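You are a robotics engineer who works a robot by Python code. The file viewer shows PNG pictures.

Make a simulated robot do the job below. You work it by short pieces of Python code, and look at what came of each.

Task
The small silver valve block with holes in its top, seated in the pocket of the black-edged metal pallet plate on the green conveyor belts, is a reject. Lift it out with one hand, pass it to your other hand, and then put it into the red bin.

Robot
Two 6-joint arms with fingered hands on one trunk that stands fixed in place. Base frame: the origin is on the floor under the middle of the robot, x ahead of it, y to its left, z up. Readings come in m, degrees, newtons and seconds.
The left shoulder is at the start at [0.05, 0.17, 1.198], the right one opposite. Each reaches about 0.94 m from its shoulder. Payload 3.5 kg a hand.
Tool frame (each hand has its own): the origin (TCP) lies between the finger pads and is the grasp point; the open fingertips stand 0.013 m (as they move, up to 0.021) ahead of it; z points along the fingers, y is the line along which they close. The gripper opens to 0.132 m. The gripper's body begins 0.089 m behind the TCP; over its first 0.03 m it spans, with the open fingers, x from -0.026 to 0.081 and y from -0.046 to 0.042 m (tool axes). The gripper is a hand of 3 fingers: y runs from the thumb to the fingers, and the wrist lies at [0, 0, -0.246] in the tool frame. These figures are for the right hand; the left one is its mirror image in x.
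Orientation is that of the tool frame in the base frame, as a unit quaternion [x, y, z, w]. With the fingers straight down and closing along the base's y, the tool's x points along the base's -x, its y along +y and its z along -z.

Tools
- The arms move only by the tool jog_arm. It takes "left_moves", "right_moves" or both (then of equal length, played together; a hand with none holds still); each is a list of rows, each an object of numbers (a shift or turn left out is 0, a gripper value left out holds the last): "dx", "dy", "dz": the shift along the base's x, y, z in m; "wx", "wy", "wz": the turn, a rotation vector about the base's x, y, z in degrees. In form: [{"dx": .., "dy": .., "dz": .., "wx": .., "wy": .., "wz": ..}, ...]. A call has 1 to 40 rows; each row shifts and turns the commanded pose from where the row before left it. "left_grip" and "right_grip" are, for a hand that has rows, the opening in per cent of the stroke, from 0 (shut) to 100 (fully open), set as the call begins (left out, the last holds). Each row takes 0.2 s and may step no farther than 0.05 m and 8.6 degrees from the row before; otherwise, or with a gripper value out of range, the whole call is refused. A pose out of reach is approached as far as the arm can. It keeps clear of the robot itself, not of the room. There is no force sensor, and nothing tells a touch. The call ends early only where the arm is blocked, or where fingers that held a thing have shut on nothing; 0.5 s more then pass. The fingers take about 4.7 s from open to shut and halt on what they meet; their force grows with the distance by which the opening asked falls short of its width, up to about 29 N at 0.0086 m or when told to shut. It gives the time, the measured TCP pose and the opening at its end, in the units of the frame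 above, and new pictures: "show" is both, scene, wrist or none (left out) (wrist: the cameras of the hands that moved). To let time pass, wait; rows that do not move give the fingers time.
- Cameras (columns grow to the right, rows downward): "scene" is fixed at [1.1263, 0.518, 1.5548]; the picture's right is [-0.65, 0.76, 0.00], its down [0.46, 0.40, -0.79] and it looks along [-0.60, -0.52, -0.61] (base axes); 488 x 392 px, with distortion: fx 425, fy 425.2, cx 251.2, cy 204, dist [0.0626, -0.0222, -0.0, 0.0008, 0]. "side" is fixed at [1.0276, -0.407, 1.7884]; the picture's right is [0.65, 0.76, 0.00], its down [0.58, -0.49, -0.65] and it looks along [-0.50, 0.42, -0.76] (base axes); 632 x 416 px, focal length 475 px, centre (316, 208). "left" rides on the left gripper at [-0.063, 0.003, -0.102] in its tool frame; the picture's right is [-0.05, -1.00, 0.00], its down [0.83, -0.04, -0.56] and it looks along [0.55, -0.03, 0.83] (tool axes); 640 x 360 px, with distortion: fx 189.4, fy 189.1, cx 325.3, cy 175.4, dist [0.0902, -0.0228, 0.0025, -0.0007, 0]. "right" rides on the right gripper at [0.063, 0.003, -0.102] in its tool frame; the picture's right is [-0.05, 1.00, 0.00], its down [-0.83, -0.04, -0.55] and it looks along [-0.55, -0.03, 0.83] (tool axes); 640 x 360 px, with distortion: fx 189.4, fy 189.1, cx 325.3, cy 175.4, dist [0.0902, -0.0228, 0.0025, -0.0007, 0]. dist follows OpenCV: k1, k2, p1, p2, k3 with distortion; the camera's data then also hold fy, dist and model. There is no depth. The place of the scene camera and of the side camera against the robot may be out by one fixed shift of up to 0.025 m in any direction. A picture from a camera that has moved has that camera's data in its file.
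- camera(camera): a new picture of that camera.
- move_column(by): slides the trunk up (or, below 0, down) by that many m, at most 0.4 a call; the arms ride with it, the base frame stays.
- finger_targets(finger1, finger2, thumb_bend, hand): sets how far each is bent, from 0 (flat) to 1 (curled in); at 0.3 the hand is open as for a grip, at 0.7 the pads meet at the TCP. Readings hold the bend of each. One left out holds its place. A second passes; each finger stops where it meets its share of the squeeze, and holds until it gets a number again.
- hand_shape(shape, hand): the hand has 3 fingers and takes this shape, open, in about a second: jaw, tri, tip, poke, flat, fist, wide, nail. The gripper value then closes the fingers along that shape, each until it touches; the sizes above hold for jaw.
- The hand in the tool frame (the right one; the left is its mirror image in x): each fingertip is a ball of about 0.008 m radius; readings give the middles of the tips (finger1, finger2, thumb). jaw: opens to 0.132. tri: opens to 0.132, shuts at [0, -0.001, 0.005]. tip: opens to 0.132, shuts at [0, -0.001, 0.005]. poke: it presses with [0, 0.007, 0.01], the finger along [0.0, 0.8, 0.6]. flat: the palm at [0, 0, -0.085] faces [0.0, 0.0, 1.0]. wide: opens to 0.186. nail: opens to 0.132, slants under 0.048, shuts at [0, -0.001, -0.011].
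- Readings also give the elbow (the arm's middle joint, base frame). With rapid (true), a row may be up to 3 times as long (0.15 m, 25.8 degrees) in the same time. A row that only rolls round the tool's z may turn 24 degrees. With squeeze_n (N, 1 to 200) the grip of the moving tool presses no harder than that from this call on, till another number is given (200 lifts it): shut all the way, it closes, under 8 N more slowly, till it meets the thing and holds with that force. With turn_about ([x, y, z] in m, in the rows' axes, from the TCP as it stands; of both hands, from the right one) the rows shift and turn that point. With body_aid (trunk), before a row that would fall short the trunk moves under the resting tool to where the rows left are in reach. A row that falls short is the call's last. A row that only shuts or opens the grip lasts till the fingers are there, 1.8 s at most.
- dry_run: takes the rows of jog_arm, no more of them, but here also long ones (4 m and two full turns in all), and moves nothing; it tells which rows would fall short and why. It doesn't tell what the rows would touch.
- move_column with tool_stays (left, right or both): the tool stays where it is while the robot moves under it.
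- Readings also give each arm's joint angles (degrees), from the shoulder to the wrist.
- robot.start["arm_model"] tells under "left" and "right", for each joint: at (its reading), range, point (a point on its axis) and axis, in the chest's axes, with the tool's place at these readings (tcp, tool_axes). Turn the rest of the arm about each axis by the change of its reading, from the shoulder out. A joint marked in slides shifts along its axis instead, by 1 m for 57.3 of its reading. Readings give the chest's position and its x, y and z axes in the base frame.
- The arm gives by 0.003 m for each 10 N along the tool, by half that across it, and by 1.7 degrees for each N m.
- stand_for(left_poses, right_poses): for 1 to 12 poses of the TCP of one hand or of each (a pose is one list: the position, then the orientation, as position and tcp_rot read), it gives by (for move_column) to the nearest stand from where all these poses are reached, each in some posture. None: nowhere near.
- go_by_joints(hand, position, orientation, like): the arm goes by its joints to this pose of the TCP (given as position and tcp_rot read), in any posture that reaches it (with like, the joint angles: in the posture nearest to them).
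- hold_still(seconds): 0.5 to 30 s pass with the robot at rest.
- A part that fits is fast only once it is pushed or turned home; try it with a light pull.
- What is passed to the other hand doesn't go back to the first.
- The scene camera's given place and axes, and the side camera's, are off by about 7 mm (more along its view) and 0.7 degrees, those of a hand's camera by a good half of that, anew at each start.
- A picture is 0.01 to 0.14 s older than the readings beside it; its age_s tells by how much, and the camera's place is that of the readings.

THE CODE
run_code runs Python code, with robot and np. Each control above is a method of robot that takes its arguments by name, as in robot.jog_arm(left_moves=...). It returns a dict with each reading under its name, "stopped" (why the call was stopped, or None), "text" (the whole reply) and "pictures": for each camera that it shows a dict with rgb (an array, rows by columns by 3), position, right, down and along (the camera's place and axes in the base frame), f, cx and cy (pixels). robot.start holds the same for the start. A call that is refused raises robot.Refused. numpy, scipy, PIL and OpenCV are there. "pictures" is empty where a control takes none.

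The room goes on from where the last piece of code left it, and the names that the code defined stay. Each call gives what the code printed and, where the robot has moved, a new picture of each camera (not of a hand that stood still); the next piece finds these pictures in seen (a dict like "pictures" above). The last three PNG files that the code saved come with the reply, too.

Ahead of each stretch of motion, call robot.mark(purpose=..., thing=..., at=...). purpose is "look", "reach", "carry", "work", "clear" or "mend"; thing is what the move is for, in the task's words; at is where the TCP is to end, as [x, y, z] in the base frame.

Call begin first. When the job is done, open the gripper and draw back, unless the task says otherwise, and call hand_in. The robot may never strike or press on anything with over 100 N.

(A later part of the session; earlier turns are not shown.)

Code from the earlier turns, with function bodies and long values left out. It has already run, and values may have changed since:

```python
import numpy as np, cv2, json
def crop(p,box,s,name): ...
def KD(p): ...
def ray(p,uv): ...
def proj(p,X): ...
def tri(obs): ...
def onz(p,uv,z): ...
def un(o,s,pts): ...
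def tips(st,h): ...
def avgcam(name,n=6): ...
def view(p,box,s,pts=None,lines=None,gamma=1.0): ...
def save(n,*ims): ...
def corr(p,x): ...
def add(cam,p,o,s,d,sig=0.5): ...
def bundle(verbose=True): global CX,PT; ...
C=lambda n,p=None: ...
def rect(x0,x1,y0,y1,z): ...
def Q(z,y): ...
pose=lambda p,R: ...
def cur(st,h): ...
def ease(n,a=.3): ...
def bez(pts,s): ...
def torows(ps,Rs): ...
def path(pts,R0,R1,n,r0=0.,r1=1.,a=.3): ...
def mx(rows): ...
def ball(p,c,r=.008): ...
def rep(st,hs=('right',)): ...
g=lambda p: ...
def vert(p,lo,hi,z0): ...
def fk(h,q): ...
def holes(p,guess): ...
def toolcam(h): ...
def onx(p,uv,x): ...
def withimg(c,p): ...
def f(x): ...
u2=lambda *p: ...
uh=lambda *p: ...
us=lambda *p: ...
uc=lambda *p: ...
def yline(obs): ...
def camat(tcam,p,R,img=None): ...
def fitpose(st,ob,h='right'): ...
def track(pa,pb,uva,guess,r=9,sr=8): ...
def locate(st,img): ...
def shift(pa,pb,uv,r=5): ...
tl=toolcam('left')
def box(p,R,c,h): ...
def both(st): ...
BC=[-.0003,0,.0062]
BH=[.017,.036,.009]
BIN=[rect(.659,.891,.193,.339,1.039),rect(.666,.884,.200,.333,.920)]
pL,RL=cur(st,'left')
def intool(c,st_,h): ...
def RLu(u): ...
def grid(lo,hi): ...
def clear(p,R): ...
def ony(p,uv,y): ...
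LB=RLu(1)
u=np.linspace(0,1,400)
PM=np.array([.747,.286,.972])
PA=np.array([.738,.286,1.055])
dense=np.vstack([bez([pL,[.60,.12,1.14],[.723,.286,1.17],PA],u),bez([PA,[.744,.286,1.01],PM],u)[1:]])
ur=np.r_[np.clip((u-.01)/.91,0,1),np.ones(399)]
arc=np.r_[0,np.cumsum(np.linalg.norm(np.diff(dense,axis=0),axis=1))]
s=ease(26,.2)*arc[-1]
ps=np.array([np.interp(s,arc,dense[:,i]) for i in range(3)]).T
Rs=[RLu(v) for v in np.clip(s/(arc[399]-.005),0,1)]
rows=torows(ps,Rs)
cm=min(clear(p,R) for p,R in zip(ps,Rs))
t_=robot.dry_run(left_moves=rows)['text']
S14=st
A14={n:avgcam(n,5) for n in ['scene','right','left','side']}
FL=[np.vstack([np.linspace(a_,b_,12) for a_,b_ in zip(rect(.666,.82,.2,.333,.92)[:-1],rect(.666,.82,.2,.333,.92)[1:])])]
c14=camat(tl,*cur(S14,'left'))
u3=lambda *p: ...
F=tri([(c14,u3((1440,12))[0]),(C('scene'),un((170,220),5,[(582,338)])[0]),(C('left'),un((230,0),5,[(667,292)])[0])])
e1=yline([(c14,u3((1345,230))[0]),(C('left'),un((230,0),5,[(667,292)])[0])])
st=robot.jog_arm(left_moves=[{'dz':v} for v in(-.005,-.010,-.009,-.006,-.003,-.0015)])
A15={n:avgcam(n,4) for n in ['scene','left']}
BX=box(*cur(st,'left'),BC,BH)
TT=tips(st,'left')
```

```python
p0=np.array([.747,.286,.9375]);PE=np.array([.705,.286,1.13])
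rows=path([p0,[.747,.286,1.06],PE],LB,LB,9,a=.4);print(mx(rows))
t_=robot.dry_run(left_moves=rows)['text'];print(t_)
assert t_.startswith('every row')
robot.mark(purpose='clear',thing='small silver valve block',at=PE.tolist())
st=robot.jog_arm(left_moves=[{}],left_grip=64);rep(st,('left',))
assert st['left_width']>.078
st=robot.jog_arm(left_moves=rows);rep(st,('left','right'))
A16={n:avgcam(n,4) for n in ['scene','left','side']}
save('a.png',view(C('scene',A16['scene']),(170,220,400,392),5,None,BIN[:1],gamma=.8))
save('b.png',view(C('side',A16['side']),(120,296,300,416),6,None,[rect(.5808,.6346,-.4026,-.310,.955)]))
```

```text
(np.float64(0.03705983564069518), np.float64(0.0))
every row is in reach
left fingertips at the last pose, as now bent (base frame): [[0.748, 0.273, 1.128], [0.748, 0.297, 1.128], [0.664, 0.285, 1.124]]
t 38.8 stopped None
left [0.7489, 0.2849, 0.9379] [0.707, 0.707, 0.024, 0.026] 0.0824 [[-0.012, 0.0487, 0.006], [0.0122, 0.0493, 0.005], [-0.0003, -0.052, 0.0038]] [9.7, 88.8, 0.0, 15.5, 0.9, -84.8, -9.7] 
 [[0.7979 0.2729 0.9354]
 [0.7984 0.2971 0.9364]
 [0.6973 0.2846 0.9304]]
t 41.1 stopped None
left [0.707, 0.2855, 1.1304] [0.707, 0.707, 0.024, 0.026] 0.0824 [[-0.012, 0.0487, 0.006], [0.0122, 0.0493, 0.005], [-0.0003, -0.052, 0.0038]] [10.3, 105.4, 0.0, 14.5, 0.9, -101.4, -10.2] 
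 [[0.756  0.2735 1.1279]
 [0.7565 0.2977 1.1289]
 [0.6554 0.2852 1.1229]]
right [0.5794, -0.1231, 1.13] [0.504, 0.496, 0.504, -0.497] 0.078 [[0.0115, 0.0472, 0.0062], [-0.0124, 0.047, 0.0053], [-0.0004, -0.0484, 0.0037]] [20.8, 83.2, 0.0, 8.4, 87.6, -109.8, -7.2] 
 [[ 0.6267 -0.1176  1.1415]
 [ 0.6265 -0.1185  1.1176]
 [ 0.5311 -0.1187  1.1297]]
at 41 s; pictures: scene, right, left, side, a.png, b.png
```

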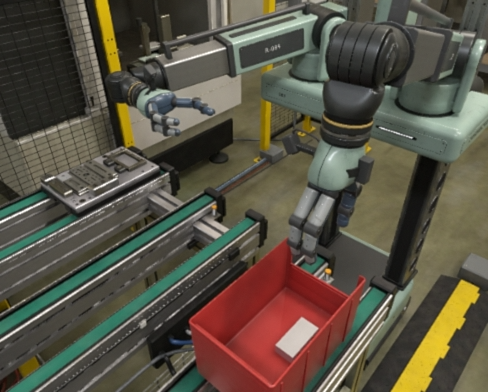

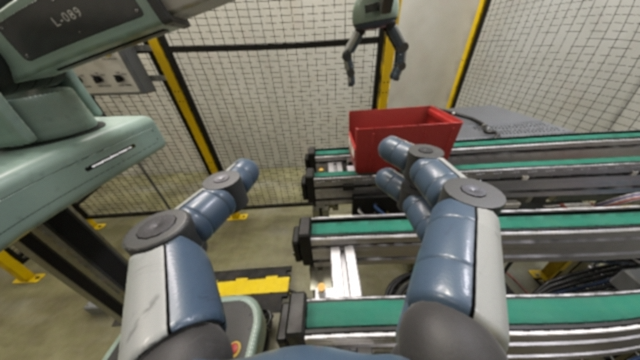

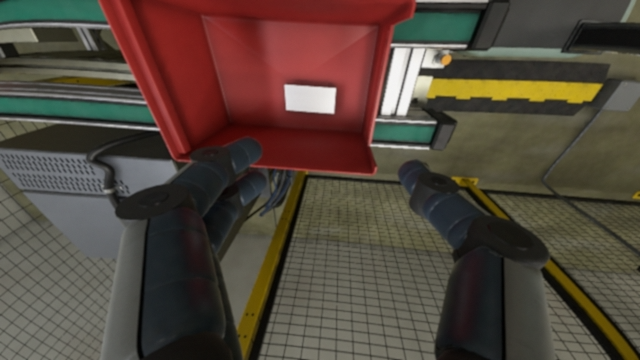

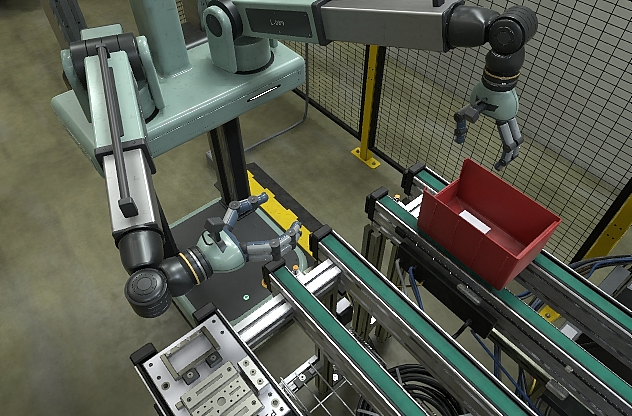

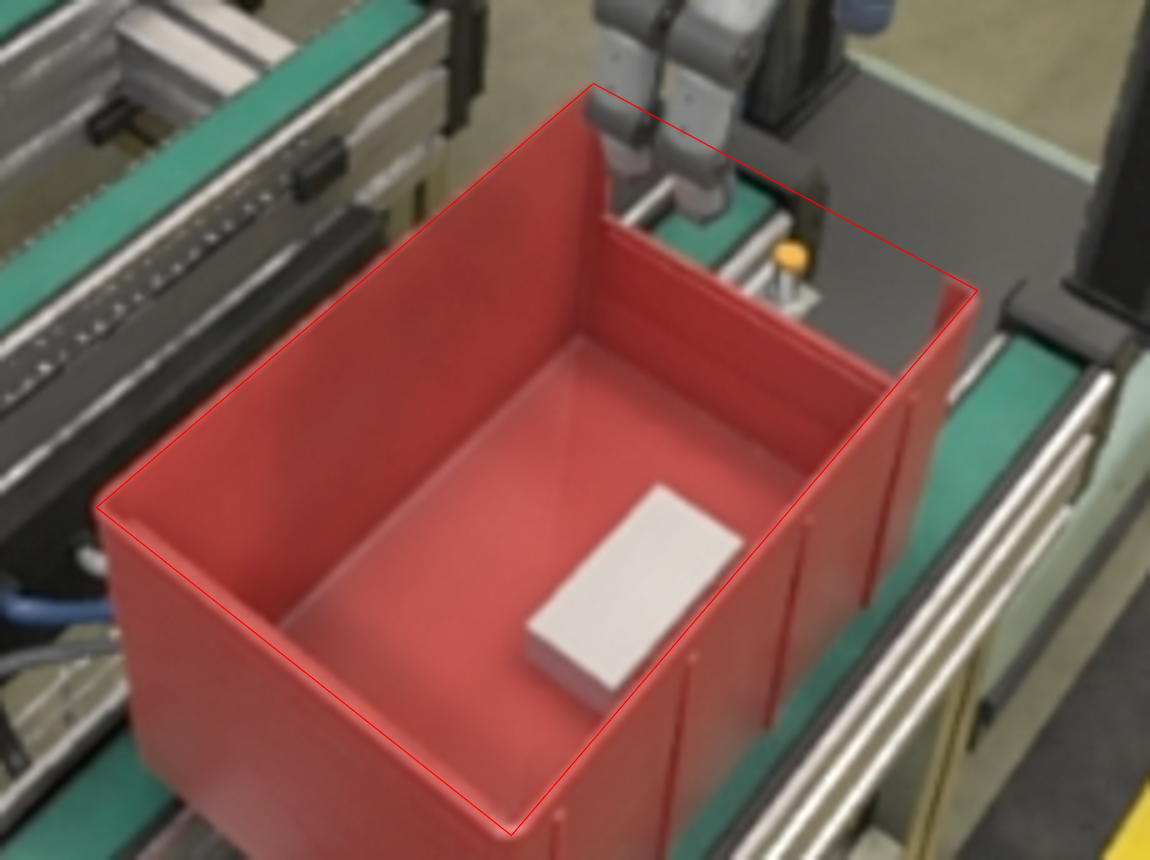

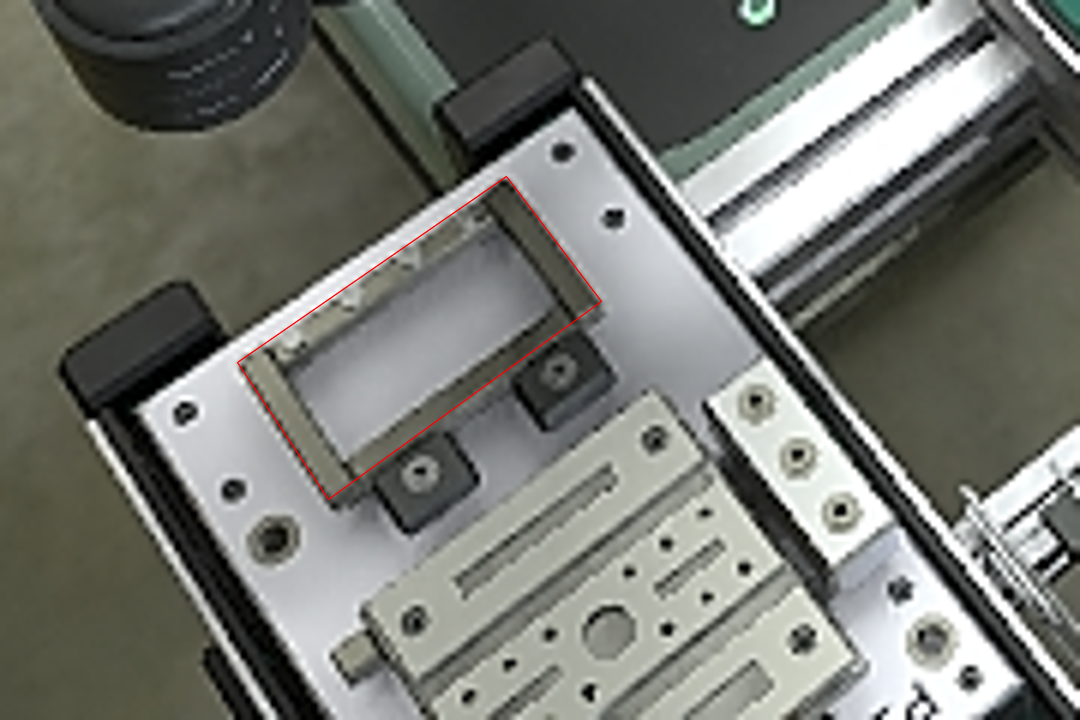

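Request:
hand_in()

```text
Handed in.
```

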